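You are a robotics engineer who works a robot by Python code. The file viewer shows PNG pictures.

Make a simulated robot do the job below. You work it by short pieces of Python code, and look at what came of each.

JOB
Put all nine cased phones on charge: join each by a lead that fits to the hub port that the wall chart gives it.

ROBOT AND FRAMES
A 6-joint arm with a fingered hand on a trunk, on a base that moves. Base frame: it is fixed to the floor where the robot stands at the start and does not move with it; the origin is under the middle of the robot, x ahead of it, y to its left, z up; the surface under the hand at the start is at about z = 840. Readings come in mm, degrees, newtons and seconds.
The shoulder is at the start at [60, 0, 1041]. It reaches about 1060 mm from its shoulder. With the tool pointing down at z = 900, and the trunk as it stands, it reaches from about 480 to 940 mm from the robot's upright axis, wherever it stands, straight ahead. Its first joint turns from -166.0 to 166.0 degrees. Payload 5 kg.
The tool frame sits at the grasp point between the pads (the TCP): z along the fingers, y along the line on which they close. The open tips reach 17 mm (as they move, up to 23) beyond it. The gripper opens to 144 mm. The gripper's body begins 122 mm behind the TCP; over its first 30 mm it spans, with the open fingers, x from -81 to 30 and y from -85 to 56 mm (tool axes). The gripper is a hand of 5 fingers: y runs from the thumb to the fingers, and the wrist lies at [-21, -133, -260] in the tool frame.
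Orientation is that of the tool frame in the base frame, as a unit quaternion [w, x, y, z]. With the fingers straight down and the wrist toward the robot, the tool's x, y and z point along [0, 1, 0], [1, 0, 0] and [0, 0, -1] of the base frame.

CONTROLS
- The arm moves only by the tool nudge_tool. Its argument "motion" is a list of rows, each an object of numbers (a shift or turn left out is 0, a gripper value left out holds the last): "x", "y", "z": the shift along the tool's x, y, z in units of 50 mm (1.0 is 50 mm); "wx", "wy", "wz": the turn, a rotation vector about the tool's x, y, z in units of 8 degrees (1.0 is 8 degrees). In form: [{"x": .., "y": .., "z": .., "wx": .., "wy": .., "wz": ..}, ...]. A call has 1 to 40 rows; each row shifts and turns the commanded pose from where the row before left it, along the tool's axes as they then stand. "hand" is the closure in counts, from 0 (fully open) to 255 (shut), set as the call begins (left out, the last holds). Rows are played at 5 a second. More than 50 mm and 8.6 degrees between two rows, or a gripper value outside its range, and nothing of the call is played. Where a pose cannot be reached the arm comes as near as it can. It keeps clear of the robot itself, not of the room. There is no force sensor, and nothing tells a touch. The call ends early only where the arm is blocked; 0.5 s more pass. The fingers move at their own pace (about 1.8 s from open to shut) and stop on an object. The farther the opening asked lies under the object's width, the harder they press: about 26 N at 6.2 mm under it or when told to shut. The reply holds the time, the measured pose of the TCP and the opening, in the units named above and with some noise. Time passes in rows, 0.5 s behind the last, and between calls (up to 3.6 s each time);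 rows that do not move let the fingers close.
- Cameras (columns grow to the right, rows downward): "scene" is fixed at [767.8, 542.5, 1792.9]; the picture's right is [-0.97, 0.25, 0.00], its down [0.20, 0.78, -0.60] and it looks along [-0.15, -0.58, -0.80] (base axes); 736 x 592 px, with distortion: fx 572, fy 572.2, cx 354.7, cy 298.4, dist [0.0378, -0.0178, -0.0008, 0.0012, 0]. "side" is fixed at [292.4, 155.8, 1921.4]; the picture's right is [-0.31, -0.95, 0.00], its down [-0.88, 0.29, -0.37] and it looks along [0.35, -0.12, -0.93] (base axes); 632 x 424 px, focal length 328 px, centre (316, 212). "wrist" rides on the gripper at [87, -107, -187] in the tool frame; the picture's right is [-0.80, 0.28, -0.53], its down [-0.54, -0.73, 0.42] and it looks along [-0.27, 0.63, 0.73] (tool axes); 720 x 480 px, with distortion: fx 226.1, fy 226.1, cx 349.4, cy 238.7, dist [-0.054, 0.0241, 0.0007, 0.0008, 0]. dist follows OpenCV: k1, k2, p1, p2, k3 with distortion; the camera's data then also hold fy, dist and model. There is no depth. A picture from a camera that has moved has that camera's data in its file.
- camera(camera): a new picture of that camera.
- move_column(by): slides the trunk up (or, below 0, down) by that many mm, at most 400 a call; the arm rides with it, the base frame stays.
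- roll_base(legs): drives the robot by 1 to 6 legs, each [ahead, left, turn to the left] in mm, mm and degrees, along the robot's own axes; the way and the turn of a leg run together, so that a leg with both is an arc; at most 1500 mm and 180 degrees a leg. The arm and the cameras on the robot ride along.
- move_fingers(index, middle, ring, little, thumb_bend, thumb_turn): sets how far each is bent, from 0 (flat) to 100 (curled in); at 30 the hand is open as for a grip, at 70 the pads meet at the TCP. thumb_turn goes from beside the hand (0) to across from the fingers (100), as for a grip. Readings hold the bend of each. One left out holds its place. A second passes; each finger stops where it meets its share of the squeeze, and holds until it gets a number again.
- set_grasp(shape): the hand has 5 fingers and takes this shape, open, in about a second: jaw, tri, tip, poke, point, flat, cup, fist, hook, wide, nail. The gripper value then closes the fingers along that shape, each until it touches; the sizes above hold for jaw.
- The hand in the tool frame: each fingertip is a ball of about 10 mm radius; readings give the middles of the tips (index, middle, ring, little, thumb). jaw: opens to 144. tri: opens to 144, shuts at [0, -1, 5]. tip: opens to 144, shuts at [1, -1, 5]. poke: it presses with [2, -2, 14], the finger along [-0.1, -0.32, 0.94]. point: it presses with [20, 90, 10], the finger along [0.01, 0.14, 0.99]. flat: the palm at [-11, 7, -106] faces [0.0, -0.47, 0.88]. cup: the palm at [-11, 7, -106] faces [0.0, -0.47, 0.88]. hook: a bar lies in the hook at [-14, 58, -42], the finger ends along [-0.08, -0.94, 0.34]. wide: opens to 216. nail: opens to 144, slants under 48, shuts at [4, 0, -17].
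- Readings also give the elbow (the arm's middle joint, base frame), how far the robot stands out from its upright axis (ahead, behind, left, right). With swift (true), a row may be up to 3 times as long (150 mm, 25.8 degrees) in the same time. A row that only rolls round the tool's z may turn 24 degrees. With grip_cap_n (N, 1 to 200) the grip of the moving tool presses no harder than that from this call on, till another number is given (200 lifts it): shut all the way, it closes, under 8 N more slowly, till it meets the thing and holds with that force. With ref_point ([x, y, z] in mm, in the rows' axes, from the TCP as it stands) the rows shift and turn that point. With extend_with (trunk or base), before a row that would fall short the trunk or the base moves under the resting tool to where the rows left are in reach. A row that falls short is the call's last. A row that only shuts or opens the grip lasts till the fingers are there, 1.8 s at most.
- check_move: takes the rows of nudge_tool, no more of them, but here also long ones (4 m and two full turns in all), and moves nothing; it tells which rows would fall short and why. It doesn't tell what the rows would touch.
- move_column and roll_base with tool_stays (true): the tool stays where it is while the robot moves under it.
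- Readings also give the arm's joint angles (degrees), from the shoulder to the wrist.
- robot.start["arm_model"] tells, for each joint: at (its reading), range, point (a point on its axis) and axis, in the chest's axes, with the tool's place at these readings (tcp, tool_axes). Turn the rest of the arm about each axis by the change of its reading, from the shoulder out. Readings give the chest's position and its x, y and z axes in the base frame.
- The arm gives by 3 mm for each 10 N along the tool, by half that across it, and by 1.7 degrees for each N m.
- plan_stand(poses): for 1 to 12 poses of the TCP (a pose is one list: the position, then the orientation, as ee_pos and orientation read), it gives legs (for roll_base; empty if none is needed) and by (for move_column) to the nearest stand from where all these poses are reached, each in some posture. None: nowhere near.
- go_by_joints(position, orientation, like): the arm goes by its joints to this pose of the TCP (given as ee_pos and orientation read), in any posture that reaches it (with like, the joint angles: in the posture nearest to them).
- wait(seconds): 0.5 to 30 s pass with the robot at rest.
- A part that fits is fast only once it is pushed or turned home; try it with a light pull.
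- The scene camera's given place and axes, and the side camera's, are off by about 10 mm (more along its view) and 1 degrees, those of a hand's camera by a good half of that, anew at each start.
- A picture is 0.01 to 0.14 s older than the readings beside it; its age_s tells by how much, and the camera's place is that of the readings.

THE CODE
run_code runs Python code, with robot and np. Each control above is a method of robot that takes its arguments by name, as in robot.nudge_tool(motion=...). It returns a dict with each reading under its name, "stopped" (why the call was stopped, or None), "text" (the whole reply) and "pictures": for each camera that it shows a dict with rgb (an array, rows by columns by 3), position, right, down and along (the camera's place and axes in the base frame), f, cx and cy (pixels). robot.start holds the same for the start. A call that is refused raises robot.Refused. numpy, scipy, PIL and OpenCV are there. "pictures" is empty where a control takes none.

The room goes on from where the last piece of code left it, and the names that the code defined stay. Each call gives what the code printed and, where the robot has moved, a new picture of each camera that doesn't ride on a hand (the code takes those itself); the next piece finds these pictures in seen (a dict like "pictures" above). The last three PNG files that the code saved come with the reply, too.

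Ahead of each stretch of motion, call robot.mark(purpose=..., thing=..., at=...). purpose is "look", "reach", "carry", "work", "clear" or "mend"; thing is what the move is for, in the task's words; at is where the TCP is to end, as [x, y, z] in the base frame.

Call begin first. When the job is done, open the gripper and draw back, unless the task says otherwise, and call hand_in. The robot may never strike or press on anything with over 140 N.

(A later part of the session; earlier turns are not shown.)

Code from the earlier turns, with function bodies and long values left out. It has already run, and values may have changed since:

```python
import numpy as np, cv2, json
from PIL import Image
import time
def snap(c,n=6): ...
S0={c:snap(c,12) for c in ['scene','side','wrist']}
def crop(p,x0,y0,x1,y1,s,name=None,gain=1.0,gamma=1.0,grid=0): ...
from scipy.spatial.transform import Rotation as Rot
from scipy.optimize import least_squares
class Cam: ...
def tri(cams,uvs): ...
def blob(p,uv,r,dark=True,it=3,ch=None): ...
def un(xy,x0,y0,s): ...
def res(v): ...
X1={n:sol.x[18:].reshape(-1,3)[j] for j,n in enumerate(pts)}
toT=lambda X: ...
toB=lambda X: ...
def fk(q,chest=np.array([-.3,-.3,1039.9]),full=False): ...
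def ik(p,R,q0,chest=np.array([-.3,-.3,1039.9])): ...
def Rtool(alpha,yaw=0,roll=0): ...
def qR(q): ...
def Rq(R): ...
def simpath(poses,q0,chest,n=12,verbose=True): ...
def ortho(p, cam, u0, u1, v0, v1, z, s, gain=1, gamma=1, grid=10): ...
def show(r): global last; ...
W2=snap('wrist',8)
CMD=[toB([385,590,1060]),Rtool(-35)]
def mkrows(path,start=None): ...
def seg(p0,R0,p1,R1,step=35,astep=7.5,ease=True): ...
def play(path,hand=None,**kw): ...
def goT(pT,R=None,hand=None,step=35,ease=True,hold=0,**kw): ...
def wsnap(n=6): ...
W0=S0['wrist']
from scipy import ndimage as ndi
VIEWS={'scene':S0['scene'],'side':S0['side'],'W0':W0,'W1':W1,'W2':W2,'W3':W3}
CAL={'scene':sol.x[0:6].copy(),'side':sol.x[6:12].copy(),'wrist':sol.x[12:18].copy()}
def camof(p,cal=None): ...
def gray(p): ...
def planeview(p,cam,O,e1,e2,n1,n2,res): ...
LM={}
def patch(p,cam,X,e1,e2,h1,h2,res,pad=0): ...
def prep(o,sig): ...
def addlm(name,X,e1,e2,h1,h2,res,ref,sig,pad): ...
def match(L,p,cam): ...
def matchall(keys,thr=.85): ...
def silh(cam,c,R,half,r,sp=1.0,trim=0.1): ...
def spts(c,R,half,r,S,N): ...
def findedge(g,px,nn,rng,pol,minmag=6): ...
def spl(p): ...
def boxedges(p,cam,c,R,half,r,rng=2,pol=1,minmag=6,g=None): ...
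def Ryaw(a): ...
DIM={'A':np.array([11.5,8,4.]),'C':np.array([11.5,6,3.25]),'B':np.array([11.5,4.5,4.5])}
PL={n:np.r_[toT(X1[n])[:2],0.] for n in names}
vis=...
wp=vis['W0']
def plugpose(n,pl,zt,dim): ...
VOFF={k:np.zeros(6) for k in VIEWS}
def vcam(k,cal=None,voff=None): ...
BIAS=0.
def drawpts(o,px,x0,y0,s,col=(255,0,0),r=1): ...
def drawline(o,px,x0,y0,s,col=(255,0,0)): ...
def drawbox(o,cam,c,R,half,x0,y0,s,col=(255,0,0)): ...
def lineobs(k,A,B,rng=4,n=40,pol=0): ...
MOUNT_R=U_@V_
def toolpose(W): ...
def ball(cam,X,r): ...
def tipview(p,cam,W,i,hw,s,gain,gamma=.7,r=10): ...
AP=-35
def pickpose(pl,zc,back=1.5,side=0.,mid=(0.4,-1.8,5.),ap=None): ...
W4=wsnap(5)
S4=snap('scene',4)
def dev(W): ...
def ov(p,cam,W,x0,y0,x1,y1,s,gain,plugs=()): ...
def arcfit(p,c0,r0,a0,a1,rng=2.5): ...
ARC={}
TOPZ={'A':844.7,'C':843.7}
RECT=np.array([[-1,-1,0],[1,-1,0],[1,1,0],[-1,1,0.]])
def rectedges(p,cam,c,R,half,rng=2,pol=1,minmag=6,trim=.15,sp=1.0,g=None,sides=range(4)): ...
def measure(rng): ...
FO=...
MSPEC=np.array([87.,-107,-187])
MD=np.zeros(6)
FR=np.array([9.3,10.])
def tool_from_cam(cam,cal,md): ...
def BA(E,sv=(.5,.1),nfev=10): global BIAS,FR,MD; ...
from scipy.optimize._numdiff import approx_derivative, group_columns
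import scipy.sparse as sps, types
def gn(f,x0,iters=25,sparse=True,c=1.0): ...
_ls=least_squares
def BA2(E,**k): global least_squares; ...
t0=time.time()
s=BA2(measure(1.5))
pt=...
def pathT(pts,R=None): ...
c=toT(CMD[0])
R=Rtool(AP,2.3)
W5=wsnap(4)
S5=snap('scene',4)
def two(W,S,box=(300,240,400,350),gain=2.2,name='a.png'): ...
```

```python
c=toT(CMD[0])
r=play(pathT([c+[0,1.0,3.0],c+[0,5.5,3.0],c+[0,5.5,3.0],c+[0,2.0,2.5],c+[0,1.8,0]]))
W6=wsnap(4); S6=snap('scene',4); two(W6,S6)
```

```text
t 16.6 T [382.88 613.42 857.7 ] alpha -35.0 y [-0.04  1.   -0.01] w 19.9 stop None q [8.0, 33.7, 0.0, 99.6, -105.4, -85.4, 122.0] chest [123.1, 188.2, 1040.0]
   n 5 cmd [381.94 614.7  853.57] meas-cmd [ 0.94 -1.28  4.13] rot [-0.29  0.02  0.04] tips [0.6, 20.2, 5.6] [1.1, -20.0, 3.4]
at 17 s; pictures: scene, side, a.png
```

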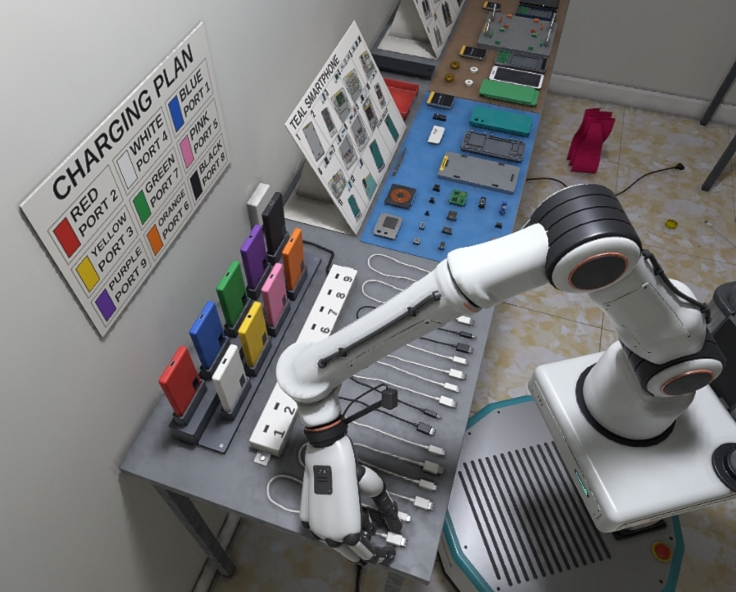

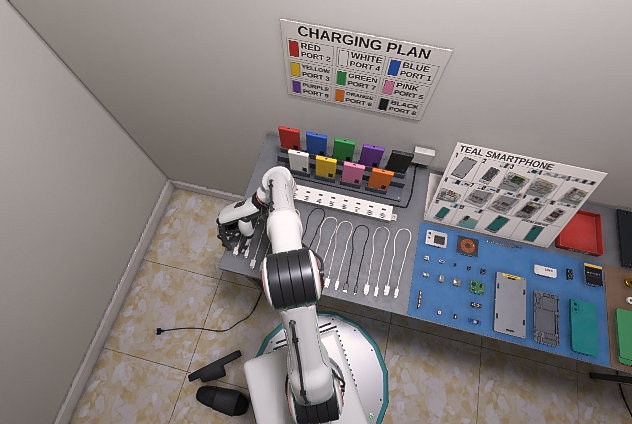

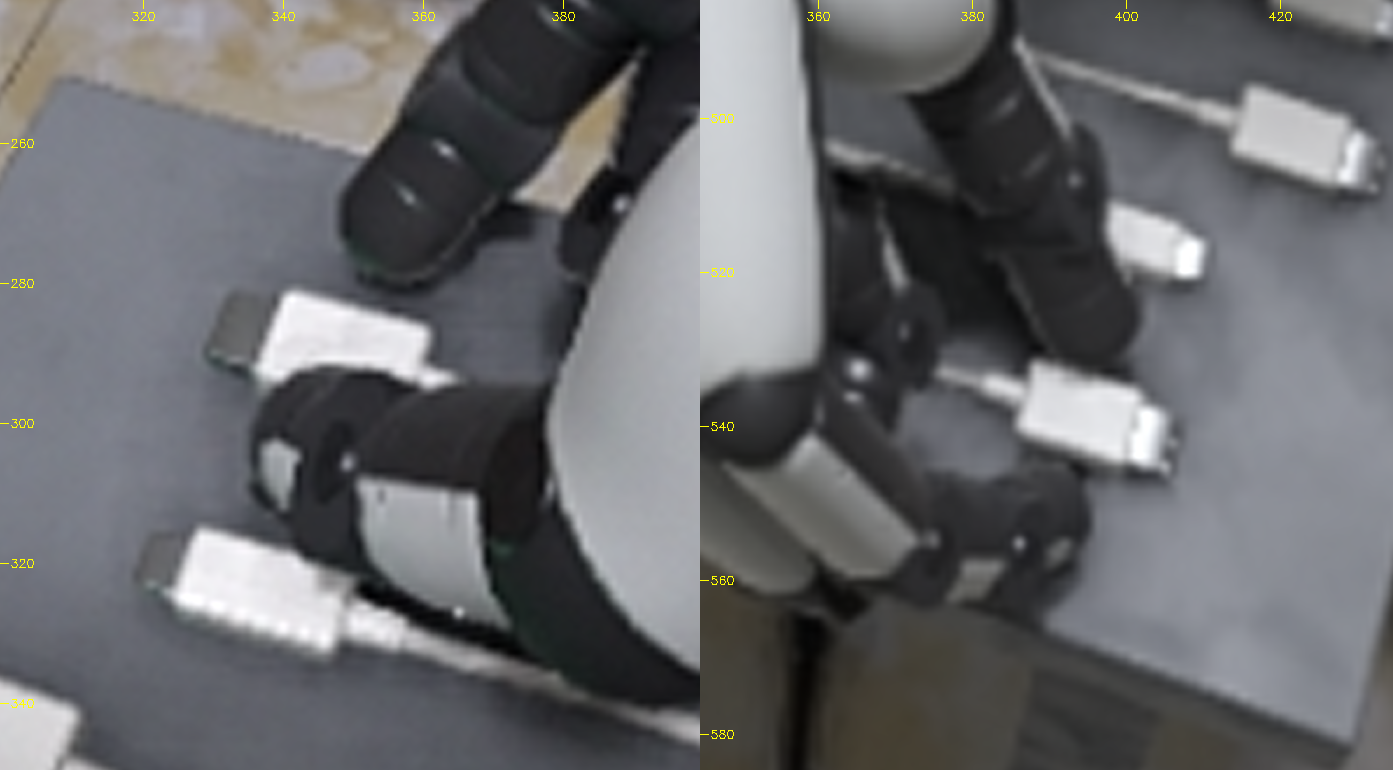

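```python
def resect(W,plugs=(),prior=(.8,.12),verbose=True,use=None):
    base=camof(W); d=np.zeros(6)
    for it in range(2):
        cam=base.moved(d); O=[]
        for nm,L in LM.items():
            if len(L['obs'])<2: continue
            uv,s=match(L,W,cam)
            if s>(.78 if nm[0]=='f' else .87): O.append((L['X'],uv,.3 if nm[0]=='f' else .15,nm))
        Es=[]
        for n in plugs:
            c=toB([PL[n][0],PL[n][1],TOPZ[n[0]]]); R=Ryaw(PL[n][2]); e=rectedges(W,cam,c,R,DIM[n[0]],2.5 if it==0 else 1.5)
            if len(e['S']): Es.append((c+(e['S']*DIM[n[0]])@R.T,e['q'],e['nn']))
        def f(d):
            cam=base.moved(d); o=[d/np.repeat(prior,3)]
            if O: o.append(((cam.proj(np.array([a[0] for a in O]))-np.array([a[1] for a in O]))/np.array([a[2] for a in O])[:,None]).ravel())
            for X,q,nn in Es: o.append((((cam.proj(X)-q)*nn).sum(1)+BIAS)/.6)
            return np.concatenate(o)
        s=gn(f,d,sparse=False); d=s.x
    W['camr']=base.moved(d); W['d']=d; W['tool']=tool_from_cam(W['camr'],CAL['wrist'],MD); W['O']=O
    pt,R=W['tool']; rd=W['read']
    if verbose: print('resect n',len(O),len(Es),'cost %.0f/%d'%(s.cost,len(s.fun)),'d',d,'tool',toT(pt),'-ee',toT(pt-rd['ee_pos']),'rot-ee',toT(np.degrees(Rot.from_matrix(R@qR(rd['orientation']).T).as_rotvec())))
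    return W['camr']
for W in (W4,W5,W6):
    resect(W,['A2','C2','A3']); pt,R=W['tool']; print(toT(pt+R@W['read']['fingertips'][0]),toT(pt+R@W['read']['fingertips'][4]),W['read']['bend'])
Image.fromarray(np.vstack([np.hstack([crop(W,325,285,365,335,10,gain=4,gamma=.7) for W in (W4,W5,W6)]),np.hstack([crop(S,378,510,418,565,10,gain=1.5,gamma=.7) for S in (S4,S5,S6)])])).save('a.png')
```

```text
resect n 10 3 cost 19/223 d [ 0.25 -0.24 -0.14  0.01  0.06 -0.01] tool [382.08 615.16 863.17] -ee [-0.78 -0.87  0.97] rot-ee [-0.03  0.05  0.04]
[377.34 635.12 858.85] [380.41 593.63 859.46] [64.0, 93.0, 95.0, 96.0, 65.0, 100.0]
resect n 10 3 cost 21/225 d [-0.53 -0.96 -0.39 -0.04  0.   -0.02] tool [382.48 612.04 857.9 ] -ee [-0.7  -1.46  0.9 ] rot-ee [-0.02 -0.08 -0.05]
[377.93 632.03 853.52] [378.66 589.23 854.69] [64.0, 93.0, 95.0, 96.0, 65.0, 100.0]
resect n 10 3 cost 22/226 d [-0.68 -0.33  1.01 -0.16  0.   -0.03] tool [382.18 613.75 858.33] -ee [-0.7   0.34  0.63] rot-ee [-0.2  -0.13  0.05]
[377.64 633.75 853.91] [380.17 593.63 856.34] [64.0, 93.0, 95.0, 96.0, 65.0, 100.0]
at 17 s; pictures: a.png
```

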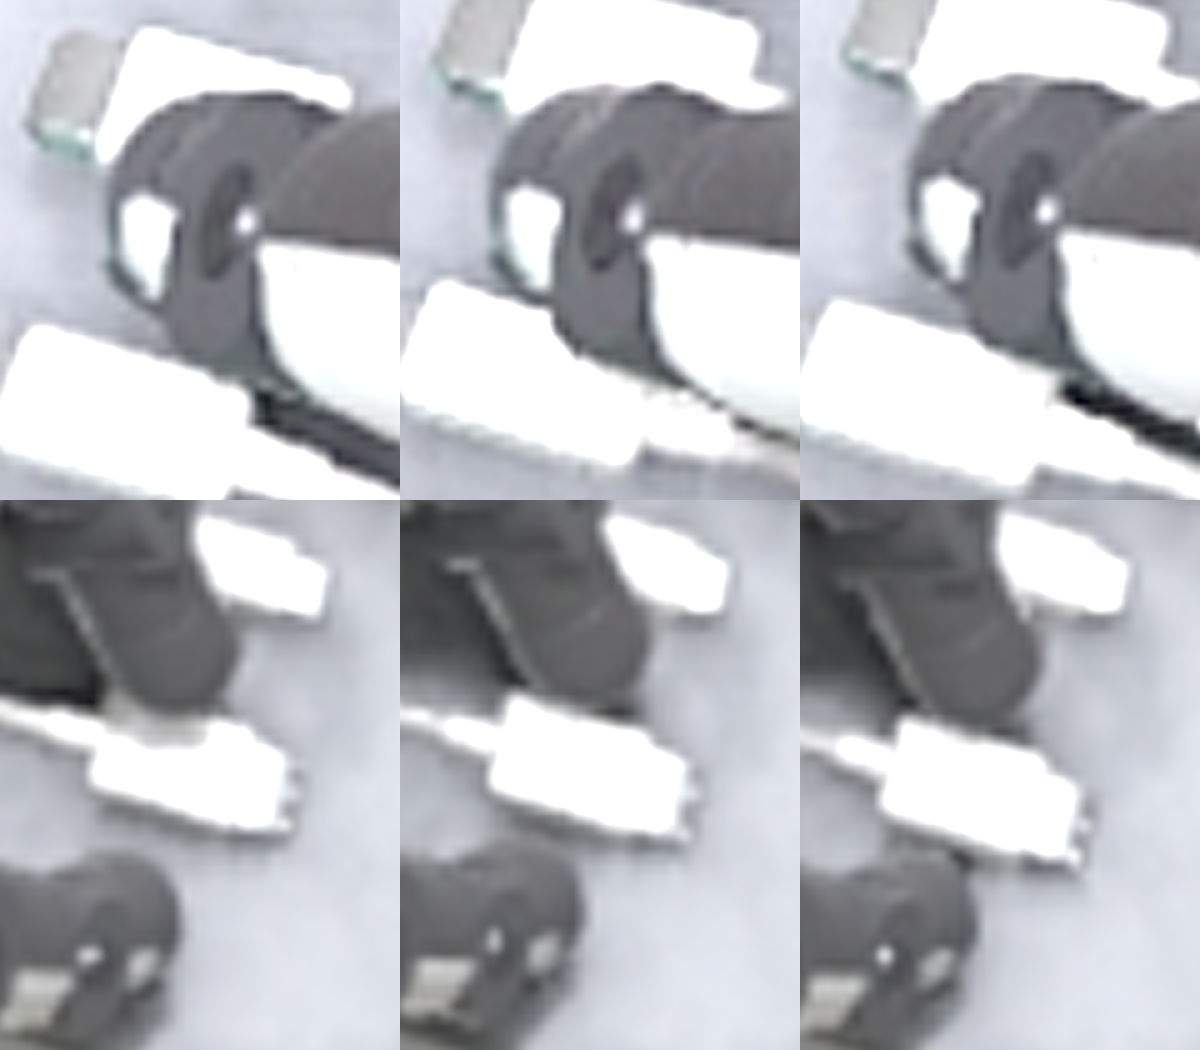

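```python
c=toT(CMD[0])
r=play(pathT([c+[0,0,5.0],c+[0,4,5.0],c+[0,7.4,5.0]]))
r=play(pathT([c+[0,6.0,5.0],c+[0,5.9,4.0],c+[0,5.9,2.0],c+[0,5.9,0]]),hand=207)
W7=wsnap(4); S7=snap('scene',4); two(W7,S7)
resect(W7,['A2','C2','A3']); pt,R=W7['tool']; print(toT(pt+R@r['fingertips'][0]),toT(pt+R@r['fingertips'][4]))
```

```text
t 17.7 T [382.86 622.1  858.4 ] alpha -35.1 y [-0.04  1.   -0.01] w 21.3 stop None q [7.5, 33.9, 0.0, 99.1, -105.0, -85.5, 122.5] chest [123.5, 188.3, 1039.8]
   n 3 cmd [381.94 622.1  858.57] meas-cmd [ 0.92 -0.   -0.17] rot [-0.32  0.12  0.05] tips [0.6, 20.2, 5.6] [-1.1, -23.4, 4.7]
t 19.1 T [383.22 620.43 856.9 ] alpha -35.0 y [-0.04  1.   -0.  ] w 27.6 stop None q [7.6, 34.2, 0.0, 99.1, -104.9, -85.4, 122.0] chest [123.3, 188.2, 1040.0]
   n 4 cmd [381.94 620.6  853.57] meas-cmd [ 1.29 -0.17  3.33] rot [-0.18  0.05  0.01] tips [1.4, 22.1, 5.2] [2.2, -25.6, 4.0]
resect n 10 3 cost 27/235 d [-0.03 -0.04 -0.78 -0.   -0.    0.01] tool [382.17 619.7  857.86] -ee [-1.05 -0.72  0.96] rot-ee [ 0.02 -0.02  0.09]
[377.12 641.6  854.34] [379.15 593.95 855.92]
at 19 s; pictures: scene, side, a.png
```

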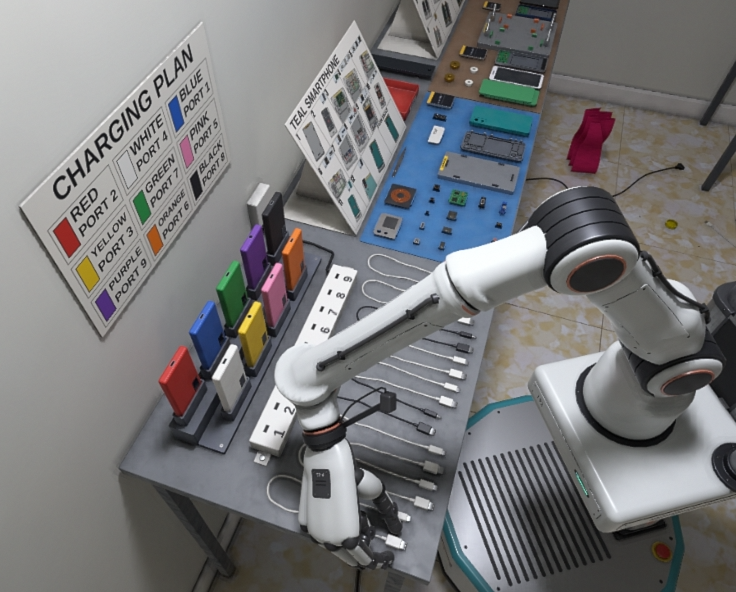

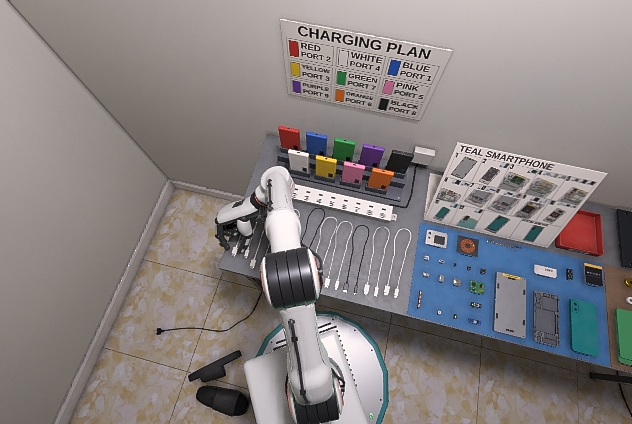

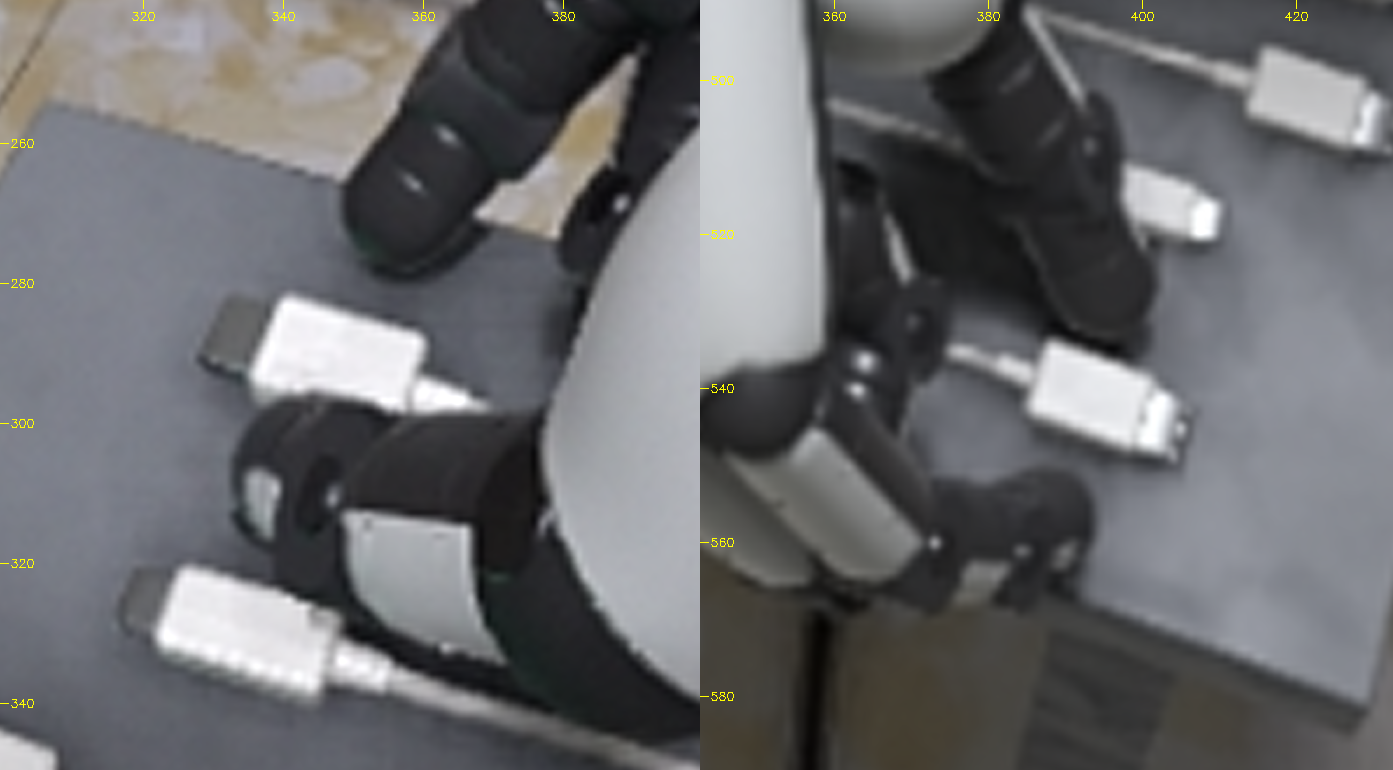

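```python
c=toT(CMD[0])
robot.mark(purpose='reach',thing='hub plug of the first lead',at=toB(c+[0,-5,18]).tolist())
r=play(pathT([c+[0,0,8],c+[0,-5,18]]))
r=show(robot.set_grasp(shape='nail')); print(r['bend'],r['fingertips'])
r=play(pathT([c+[0,-5,18]]),hand=205); print(r['text'])
W8=wsnap(6); S8=snap('scene',6); two(W8,S8,box=(310,235,410,345))
```

```text
t 20.0 T [380.73 614.53 871.5 ] alpha -35.2 y [-0.04  1.   -0.  ] w 26.6 stop None q [8.2, 32.2, 0.0, 99.9, -104.8, -86.7, 123.1] chest [123.5, 188.4, 1039.8]
   n 2 cmd [381.94 615.6  871.57] meas-cmd [-1.21 -1.07 -0.07] rot [-0.05  0.21  0.2 ] tips [-0.5, 23.0, 5.9] [-1.3, -25.7, 4.0]
t 20.9 T [380.9  614.64 871.5 ] alpha -35.2 y [-0.04  1.   -0.  ] w 135.0 stop None q [8.2, 32.3, 0.0, 99.8, -104.8, -86.8, 123.2] chest [123.6, 188.4, 1039.9]
[31.0, 93.0, 95.0, 96.0, 30.0, 97.0] [[0.0, 81.3, 4.2], [-12.1, -4.1, -66.8], [-35.3, -10.2, -78.1], [-52.6, -12.6, -86.2], [-0.1, -80.7, 2.7]]
t 23.2 T [380.81 614.58 871.4 ] alpha -35.2 y [-0.04  1.   -0.  ] w 28.8 stop None q [8.2, 32.3, 0.0, 99.8, -104.8, -86.8, 123.2] chest [123.6, 188.4, 1039.9]
   n 1 cmd [381.94 615.6  871.57] meas-cmd [-1.13 -1.02 -0.17] rot [-0.05  0.21  0.2 ] tips [3.6, 22.5, -15.6] [3.0, -26.3, -18.0]
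t: 23.2
ee_pos: [653.5, 309.3, 871.4]
orientation: [-0.292, 0.25, 0.92, 0.079]
gripper_width: 28.8
shape: nail
bend: [72.0, 93.0, 95.0, 96.0, 48.0, 100.0]
fingertips: [[3.6, 22.5, -15.6], [-12.0, -5.8, -68.7], [-34.8, -9.3, -79.2], [-51.2, -12.0, -88.1], [3.0, -26.3, -18.0]]
joint angles: [8.2, 32.3, 0.0, 99.8, -104.8, -86.8, 123.2]
elbow: [404.5, 158.1, 1320.8]
joints allow a turn about the tool's z of: [50.0, -70.0]
trunk travel left (down, up): [-450.0, 140.0]
robot x, y, heading: [124.3, 189.5, -0.1]
stands out: [671.0, 319.0, 319.0, 319.0]
chest position: [123.6, 188.4, 1039.9]
chest axes: [[1.0, -0.0015, -0.0013], [0.0015, 1.0, -0.0003], [0.0013, 0.0003, 1.0]]
at 23 s; pictures: scene, side, a.png
```

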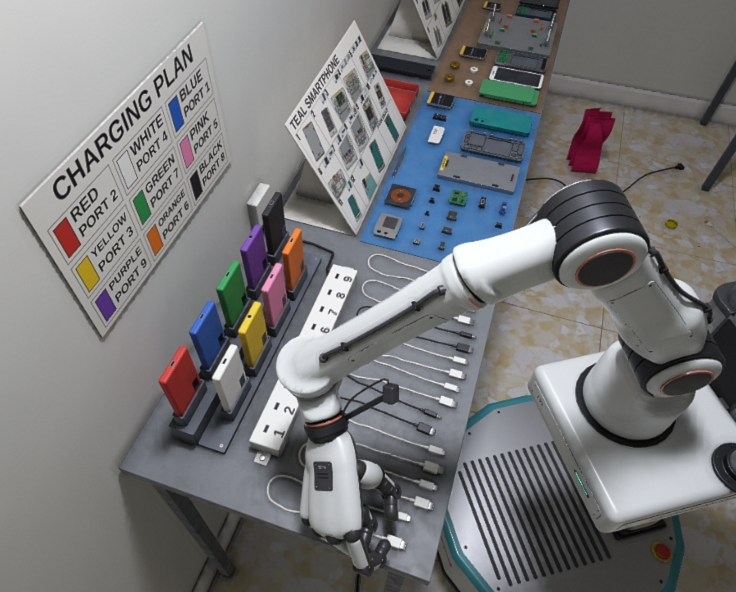

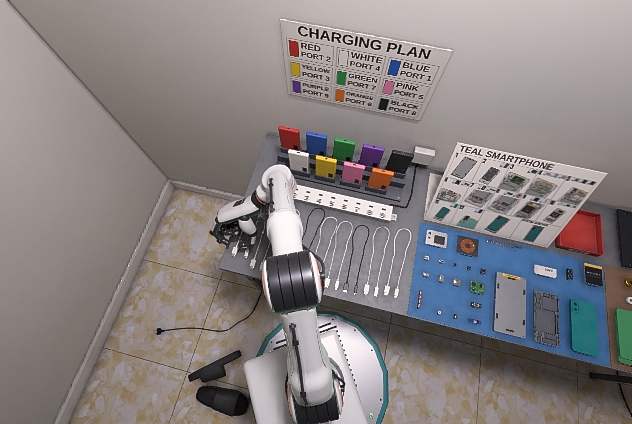

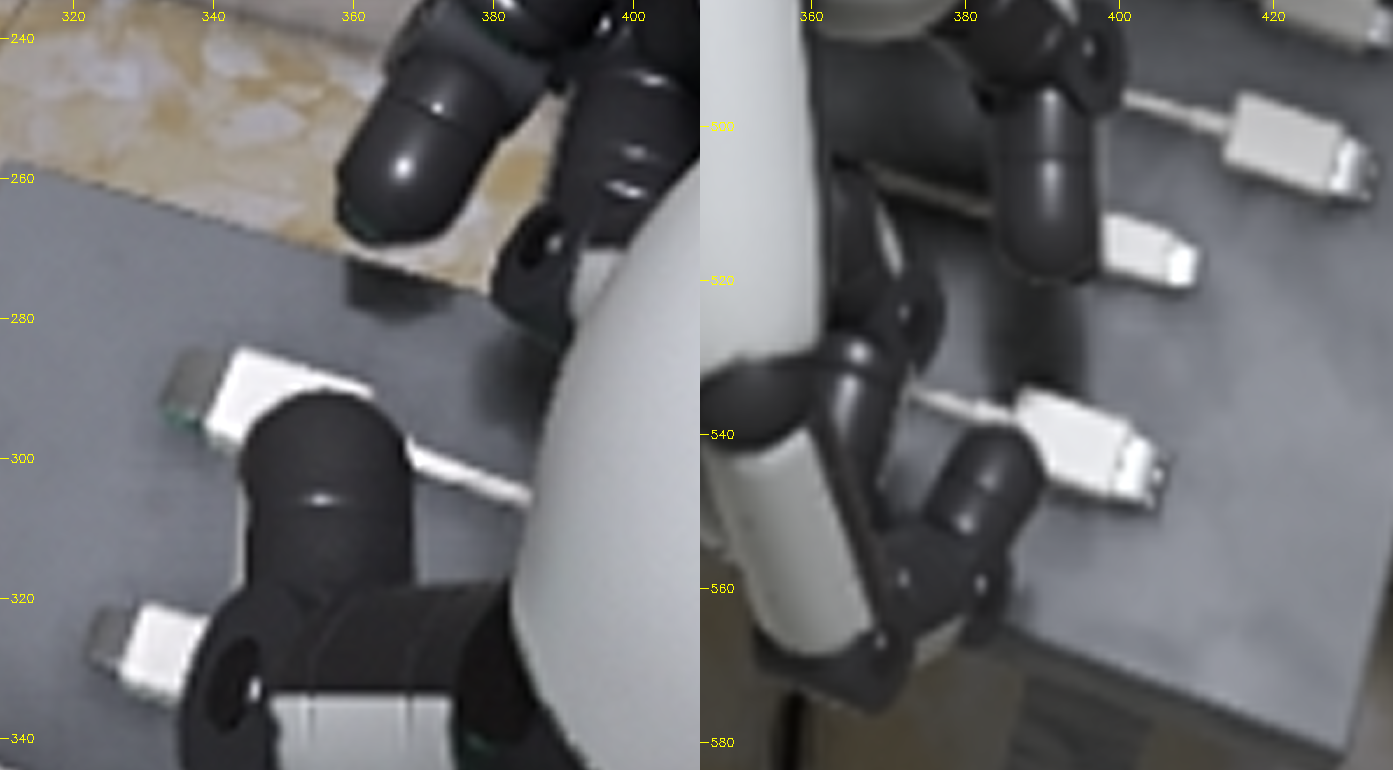

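```python
resect(W8,['A2','C2','A3'])
def tipview(p,cam,W,i,hw,s,gain,gamma=.7,draw=True):
    pt,R=W['tool']; X=pt+R@W['read']['fingertips'][i]; u=cam.proj(X); x0,y0=int(u[0])-hw,int(u[1])-hw
    o=crop(p,x0,y0,x0+2*hw,y0+2*hw,s,gain=gain,gamma=gamma)
    if draw:
        drawpts(o,ball(cam,X,FR[int(i==4)]),x0,y0,s)
        for k,col in enumerate([(255,0,0),(0,255,0),(0,0,255)]): drawline(o,cam.proj(np.array([X,X+R[:,k]*10])),x0,y0,s,col)
    return o
S8=snap('scene',14); D8=snap('side',10)
r1=[tipview(W8,W8['camr'],W8,4,20,10,4),tipview(W8,W8['camr'],W8,0,20,10,4),tipview(D8,camof(D8),W8,0,20,10,1.5)]
r2=[tipview(S8,camof(S8),W8,4,16,12.5,2),tipview(S8,camof(S8),W8,0,16,12.5,2),tipview(S8,camof(S8),W8,4,16,12.5,2.5,draw=False)]
resect(W0,[]); resect(W2,['A3','C3'])
r3=[tipview(S0['scene'],vcam('scene'),W0,0,16,12.5,1.2),tipview(S0['scene'],vcam('scene'),W0,4,16,12.5,1.5),tipview(W2,W2['camr'],W2,4,20,10,3)]
Image.fromarray(np.vstack([np.hstack(r1),np.hstack(r2),np.hstack(r3)])).save('a.png')
```

```text
resect n 11 3 cost 19/217 d [-0.67  0.48  0.22 -0.02  0.04 -0.01] tool [380.81 614.06 872.26] -ee [-0.01 -0.52  0.86] rot-ee [ 0.03 -0.16 -0.07]
resect n 36 0 cost 2/78 d [-0.17 -0.17 -0.17  0.02  0.02  0.09] tool [ 519.67  141.25 1200.06] -ee [-0.15 -0.9   0.66] rot-ee [0.11 0.   0.04]
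resect n 18 2 cost 8/117 d [-0.33 -0.    1.2   0.04 -0.02 -0.06] tool [ 383.93  589.42 1060.45] -ee [-1.3  -1.94  0.85] rot-ee [0.08 0.04 0.02]
at 23 s; pictures: a.png
```

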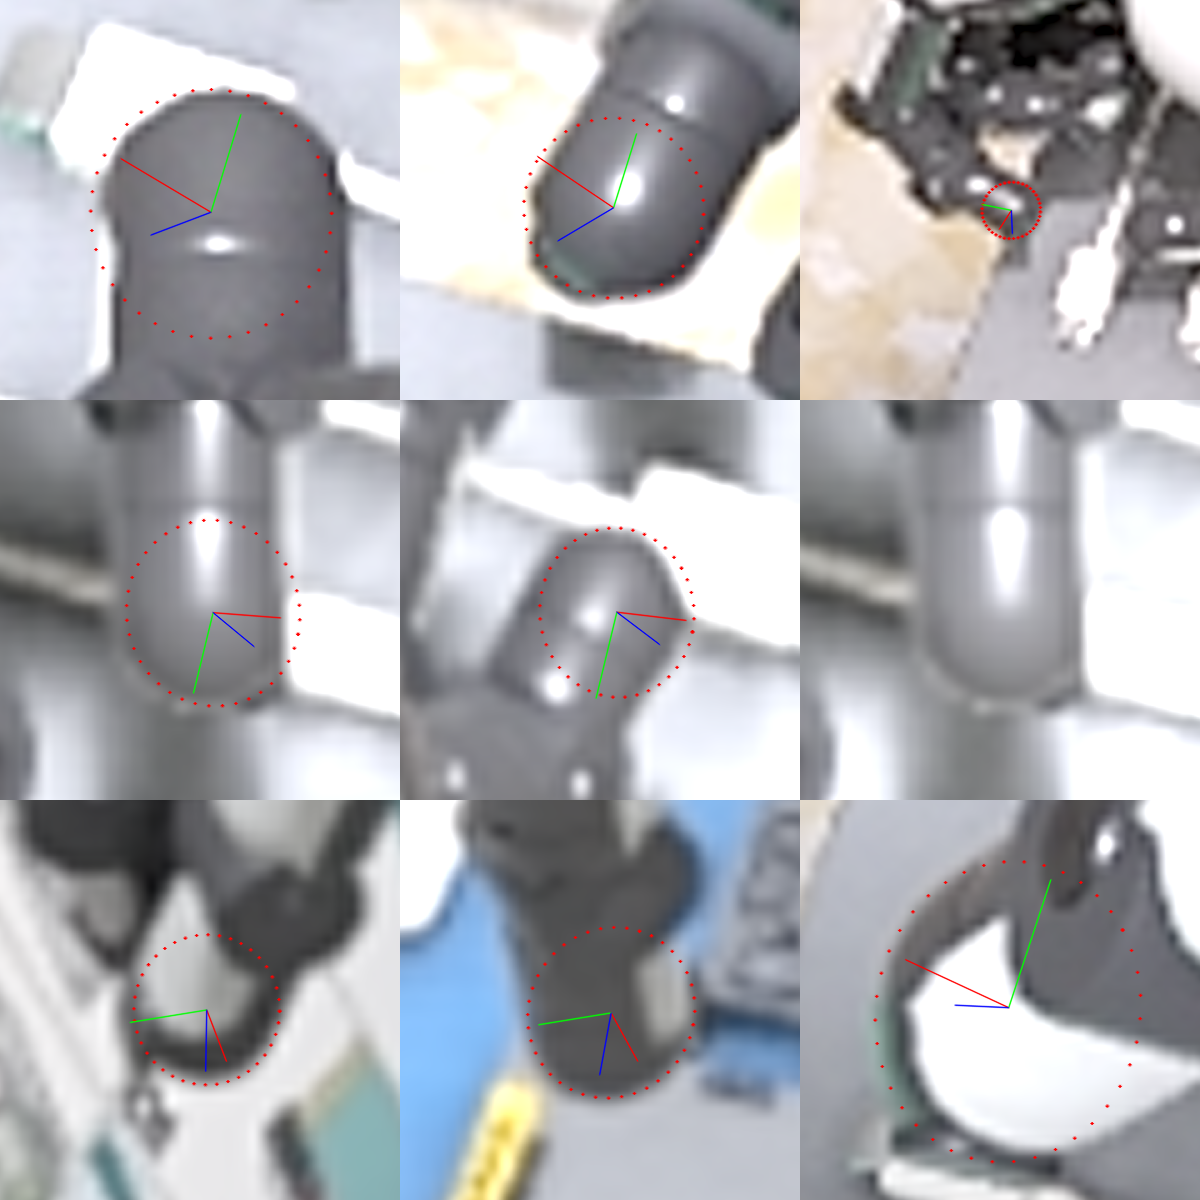

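```python
def cordv(p,cam,u,v0,z,pol=1,hw=7):
    vs=v0+np.arange(-hw,hw+.01,.1); out=0
    for du in np.linspace(-5,5,7):
        px=cam.proj(toB(np.stack([np.full_like(vs,u+du),vs,np.full_like(vs,z)],1))); out=out+ndi.map_coordinates(spl(p),[px[:,1],px[:,0]],order=3,prefilter=False)
    out=pol*out/7; bg=np.linspace(out[:10].mean(),out[-10:].mean(),len(vs)); a=out-bg; w=np.clip(a-.35*a.max(),0,None)
    return (w*vs).sum()/w.sum(), (a>.5*a.max()).sum()*.1
for n,u in [('A2',420),('C2',420),('A3',420),('C1',460)]:
    for z in (840,844):
        print(n,z,[ (k,np.round(cordv(VIEWS[k],vcam(k),u,PL[n][1]+(3.5 if n=='C1' else 0),z),2).tolist()) for k in ['scene','W0','W1','W2','W3','W4']])
# black plug silhouettes: fit thickness
for n,dm in [('A4',[12,8,4]),('A7',[12,8,4]),('C4',[12,4.5,4.5]),('C7',[12,4.5,4.5])]:
    x=np.r_[toT(X1[n])[:2]+[-3.5,-2],844,0,dm]
    for it in range(3):
        Es=[(vcam(k),boxedges(VIEWS[k],vcam(k),toB(x[:3]),Ryaw(x[3]),x[4:7],1.,2.5 if it==0 else 1.3,-1,3)) for k in ['scene','W0','W1']]
        f=lambda x:np.concatenate([((c.proj(spts(toB(x[:3]),Ryaw(x[3]),x[4:7],1.,e['S'],e['N']))-e['q'])*e['nn']).sum(1)/.4 for c,e in Es])
        s=gn(f,x,sparse=False); x=s.x
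    print(n,x,s.cost,len(s.fun)); PL[n]=np.r_[x[:2],x[3]]
Image.fromarray(np.hstack([crop(W0,70,150,130,260,9,gain=2.5),crop(W0,115,230,175,340,9,gain=2.5)])).save('a.png')
```

```text
A2 840 [('scene', [542.94, 2.6]), ('W0', [546.34, 4.0]), ('W1', [545.3, 3.1]), ('W2', [544.54, 2.6]), ('W3', [544.74, 2.6]), ('W4', [544.72, 2.6])]
A2 844 [('scene', [544.32, 2.6]), ('W0', [543.42, 4.1]), ('W1', [544.09, 3.1]), ('W2', [543.91, 2.6]), ('W3', [544.05, 2.5]), ('W4', [544.03, 2.5])]
C2 840 [('scene', [509.55, 2.7]), ('W0', [512.96, 3.3]), ('W1', [511.5, 3.1]), ('W2', [510.97, 2.8]), ('W3', [510.73, 2.7]), ('W4', [510.78, 3.0])]
C2 844 [('scene', [511.04, 2.7]), ('W0', [510.28, 3.5]), ('W1', [510.53, 3.1]), ('W2', [510.66, 2.7]), ('W3', [510.55, 2.7]), ('W4', [510.7, 2.9])]
A3 840 [('scene', [479.12, 2.7]), ('W0', [482.39, 3.5]), ('W1', [481.25, 3.3]), ('W2', [480.45, 2.5]), ('W3', [480.06, 2.5]), ('W4', [480.35, 2.8])]
A3 844 [('scene', [480.75, 2.8]), ('W0', [479.97, 3.3]), ('W1', [480.51, 3.2]), ('W2', [480.43, 2.4]), ('W3', [480.35, 2.5]), ('W4', [480.81, 2.7])]
C1 840 [('scene', [576.01, 2.6]), ('W0', [579.4, 3.8]), ('W1', [578.62, 3.5]), ('W2', [578.06, 2.8]), ('W3', [578.29, 2.6]), ('W4', [578.23, 2.7])]
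C1 844 [('scene', [577.23, 2.5]), ('W0', [576.22, 4.1]), ('W1', [577.15, 3.5]), ('W2', [577.12, 2.8]), ('W3', [577.08, 2.6]), ('W4', [576.94, 2.7])]
A4 [378.63 415.62 844.99  -6.01  12.07   8.35   3.06] 10.287570935630876 108
A7 [349.1  227.19 844.87   1.7   11.94   8.06   3.64] 8.290817632291867 116
C4 [375.01 383.7  845.02  -4.81  12.04   5.07   2.87] 6.268330415324558 88
C7 [349.69 195.31 844.5    0.54  11.96   4.77   3.25] 7.222567530037104 65
at 23 s; pictures: a.png
```

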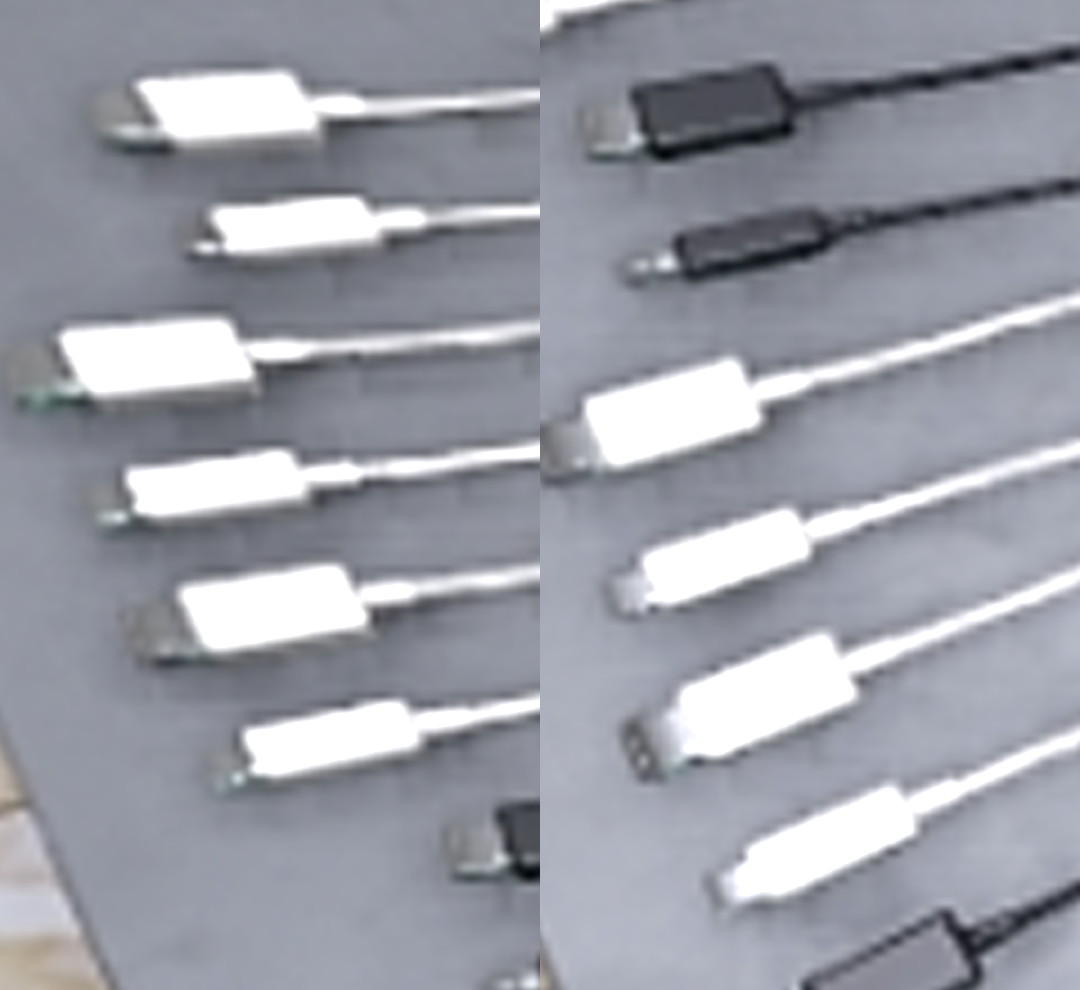

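```python
ZTAB=841.0
def fitflat(views,kind,x0,rngs=(4,2,1.3),pol=1,verbose=True,zfree=False):
    x=np.r_[x0[:3],TOPZ[kind]]; z0=x[3]
    for rng in rngs:
        Es=[(c,rectedges(p,c,toB([x[0],x[1],x[3]]),Ryaw(x[2]),DIM[kind],rng,pol,sides=sd)) for p,c,sd in views]
        f=lambda x:np.concatenate([(((c.proj(toB([x[0],x[1],x[3]])+(e['S']*DIM[kind])@Ryaw(x[2]).T)-e['q'])*e['nn']).sum(1)+BIAS)/.3 for c,e in Es if len(e['S'])]+[[(x[3]-z0)/(3 if zfree else .05)]])
        s=gn(f,x,sparse=False); x=s.x
    if verbose: print('flat',kind,x,'cost %.1f/%d'%(s.cost,len(s.fun)))
    return x
x=fitflat([(S8,camof(S8),range(4)),(W8,W8['camr'],(2,3)),(S7,camof(S7),range(4)),(W7,W7['camr'],(1,2,3))],'A',[376,615,-4])
PL['A1']=x[:3]
OFF=np.array([-.8,-.9,.8])   # true tool minus reading
AP=-30
def nailpose(pl,ap=None,back=2.5,side=0.,z=None):
    """commanded TCP with the nail edges' middle at the plug's side"""
    R=Rtool(AP if ap is None else ap,yaw=pl[2]); c=toB([pl[0],pl[1],ZTAB+4.0])+Ryaw(pl[2])@np.array([back-2,side,0])
    return toT(c-R@np.array([3.3,-1.9,-3.5]))-OFF,R
p,R=nailpose(PL['A1']); print(p)
robot.mark(purpose='reach',thing='hub plug of the first lead',at=toB(p).tolist())
path=seg(CMD[0],CMD[1],toB(p+[0,0,12]),R,step=15)+pathT([p+[0,0,7],p+[0,0,3]],R)
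r=play(path); print(r['fingertips'])
W9=wsnap(4); S9=snap('scene',4); two(W9,S9,box=(310,235,410,345))
resect(W9,['A2','C2','A3']); pt,R=W9['tool']; print(toT(pt+R@r['fingertips'][0]),toT(pt+R@r['fingertips'][4]))
```

```text
flat A [376.23 616.08  -0.03 847.81] cost 45.6/114
[378.64 618.88 839.52]
t 24.3 T [378.23 618.39 843.1 ] alpha -30.0 y [-0.  1. -0.] w 28.5 stop None q [7.2, 30.5, 0.0, 105.4, -106.2, -76.4, 114.8] chest [123.6, 188.4, 1039.8]
   n 4 cmd [378.64 618.88 842.52] meas-cmd [-0.41 -0.49  0.58] rot [-0.   -0.05  0.1 ] tips [3.5, 25.4, -15.6] [3.0, -26.3, -18.0]
[[3.5, 25.4, -15.6], [-12.3, -5.8, -66.6], [-35.2, -10.2, -77.9], [-51.2, -12.9, -88.6], [3.0, -26.3, -18.0]]
resect n 10 3 cost 37/251 d [-0.44 -0.71 -0.24  0.02  0.05 -0.02] tool [377.29 618.4  843.47] -ee [-0.94  0.01  0.37] rot-ee [ 0.01 -0.01  0.08]
[381.98 643.82 858.73] [383.75 592.12 860.56]
at 24 s; pictures: scene, side, a.png
```

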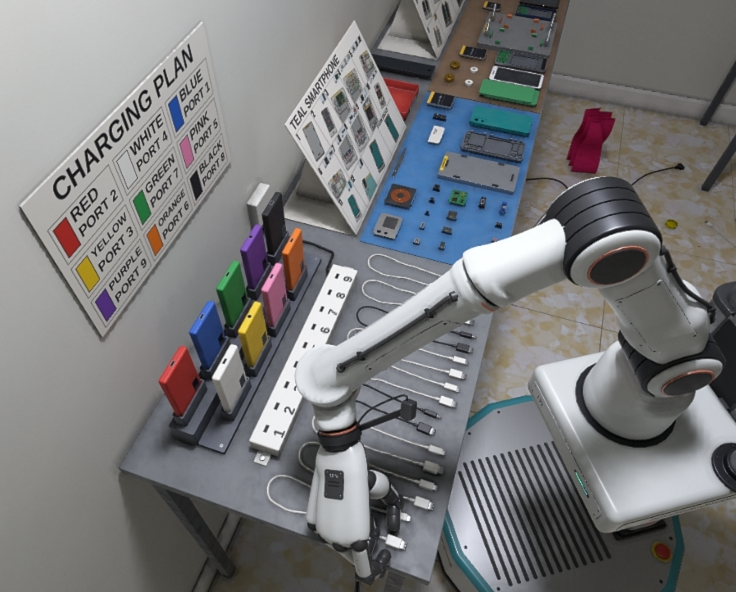

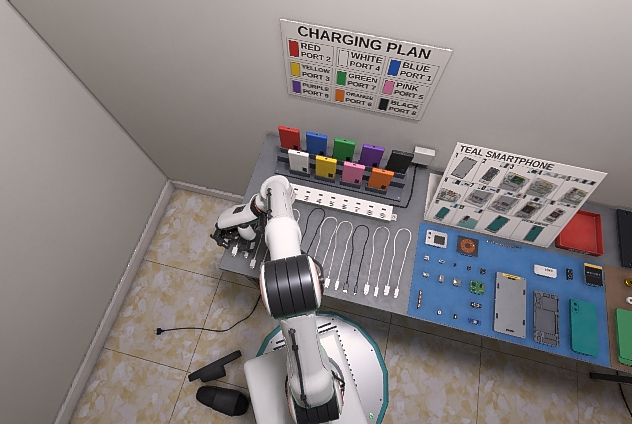

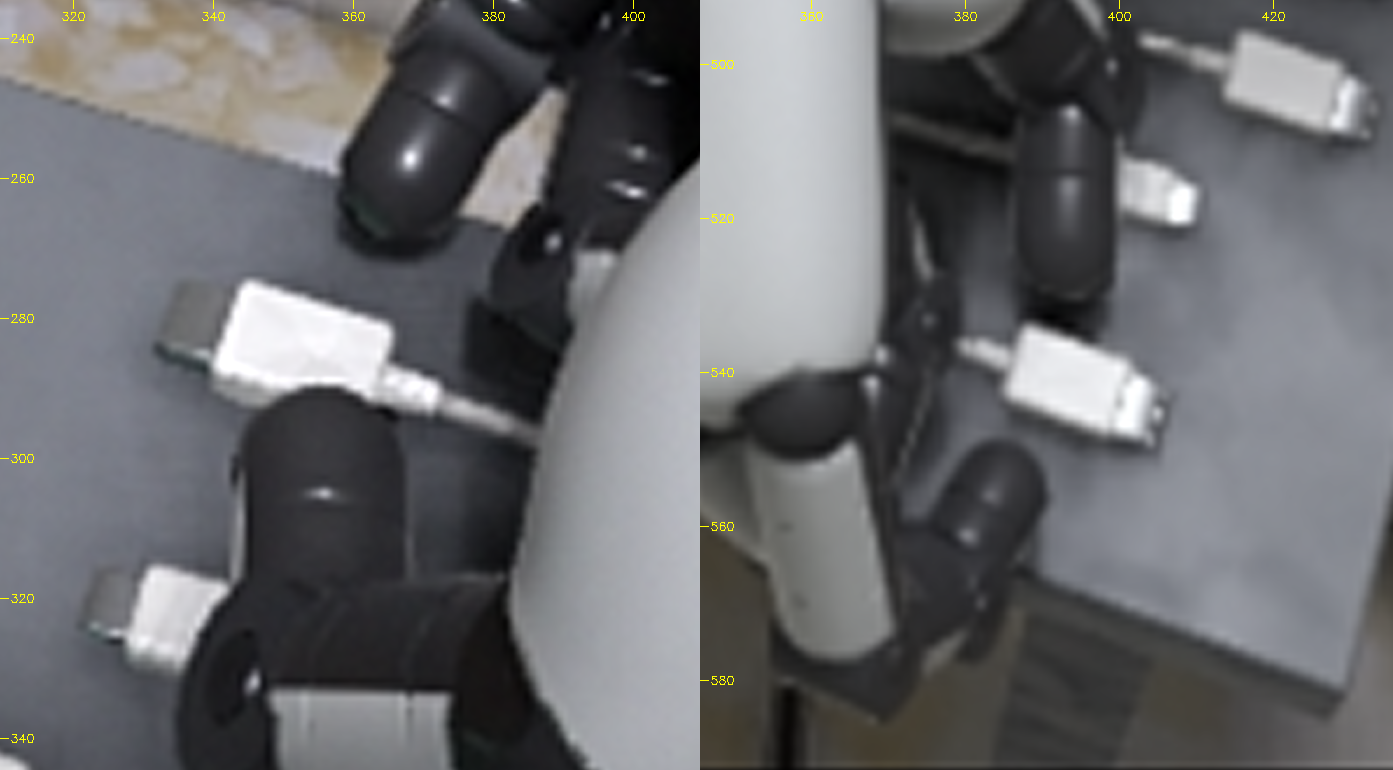

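```python
for y0 in (-10,0):
    x=fitflat([(S9,camof(S9),(0,1,2,3)),(W9,W9['camr'],(1,2,3))],'A',[376,615,y0],rngs=(3,2,1.3,1.3))
x=fitflat([(W9,W9['camr'],(1,2,3))],'A',[376,615,-10],rngs=(3,2,1.3,1.3))
def ovflat(p,cam,x,kind,hw,s,gain):
    c=toB([x[0],x[1],TOPZ[kind]]); u=cam.proj(c); x0,y0=int(u[0])-hw,int(u[1])-hw; o=crop(p,x0,y0,x0+2*hw,y0+2*hw,s,gain=gain); drawbox(o,cam,c,Ryaw(x[2]),DIM[kind],x0,y0,s); return o
Image.fromarray(np.hstack([ovflat(W9,W9['camr'],x,'A',25,10,2),ovflat(S9,camof(S9),x,'A',25,10,1)])).save('a.png')
```

```text
flat A [376.25 616.1   -0.45 847.77] cost 27.9/69
flat A [376.25 616.1   -0.45 847.77] cost 27.9/69
flat A [376.19 616.24  -0.4  847.74] cost 9.2/37
at 24 s; pictures: a.png
```

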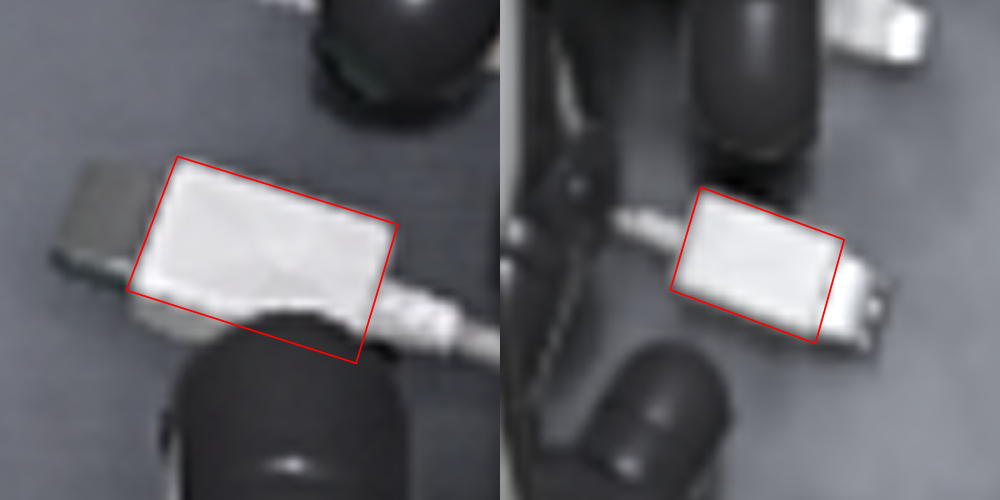

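```python
c=toT(CMD[0])
r=play(pathT([c+[-2.5,0,-1.5],c+[-2.5,0,-3.5],c+[-2.5,0,-5]])); print(r['fingertips'])
W10=wsnap(4); S10=snap('scene',4); two(W10,S10,box=(310,235,410,345))
resect(W10,['A2','C2','A3']); pt,R=W10['tool']; print(toT(pt+R@r['fingertips'][0]),toT(pt+R@r['fingertips'][4]))
```

```text
t 25.1 T [376.47 619.27 838.5 ] alpha -30.0 y [-0.  1. -0.] w 28.5 stop None q [7.1, 30.6, 0.0, 105.9, -106.2, -75.8, 114.2] chest [123.4, 188.4, 1040.0]
   n 3 cmd [376.14 618.88 837.52] meas-cmd [0.33 0.39 0.98] rot [-0.   -0.05  0.1 ] tips [3.5, 25.4, -15.6] [4.1, -25.3, -17.8]
[[3.5, 25.4, -15.6], [-12.3, -5.8, -66.6], [-35.2, -10.2, -77.9], [-51.2, -12.9, -88.6], [4.1, -25.3, -17.8]]
resect n 10 3 cost 47/262 d [-0.55 -0.46 -0.47  0.05  0.06 -0.02] tool [375.37 617.74 840.07] -ee [-1.1  -1.53  1.57] rot-ee [-0.04 -0.07 -0.  ]
[380.08 643.16 855.32] [380.71 592.46 857.56]
at 25 s; pictures: scene, side, a.png
```

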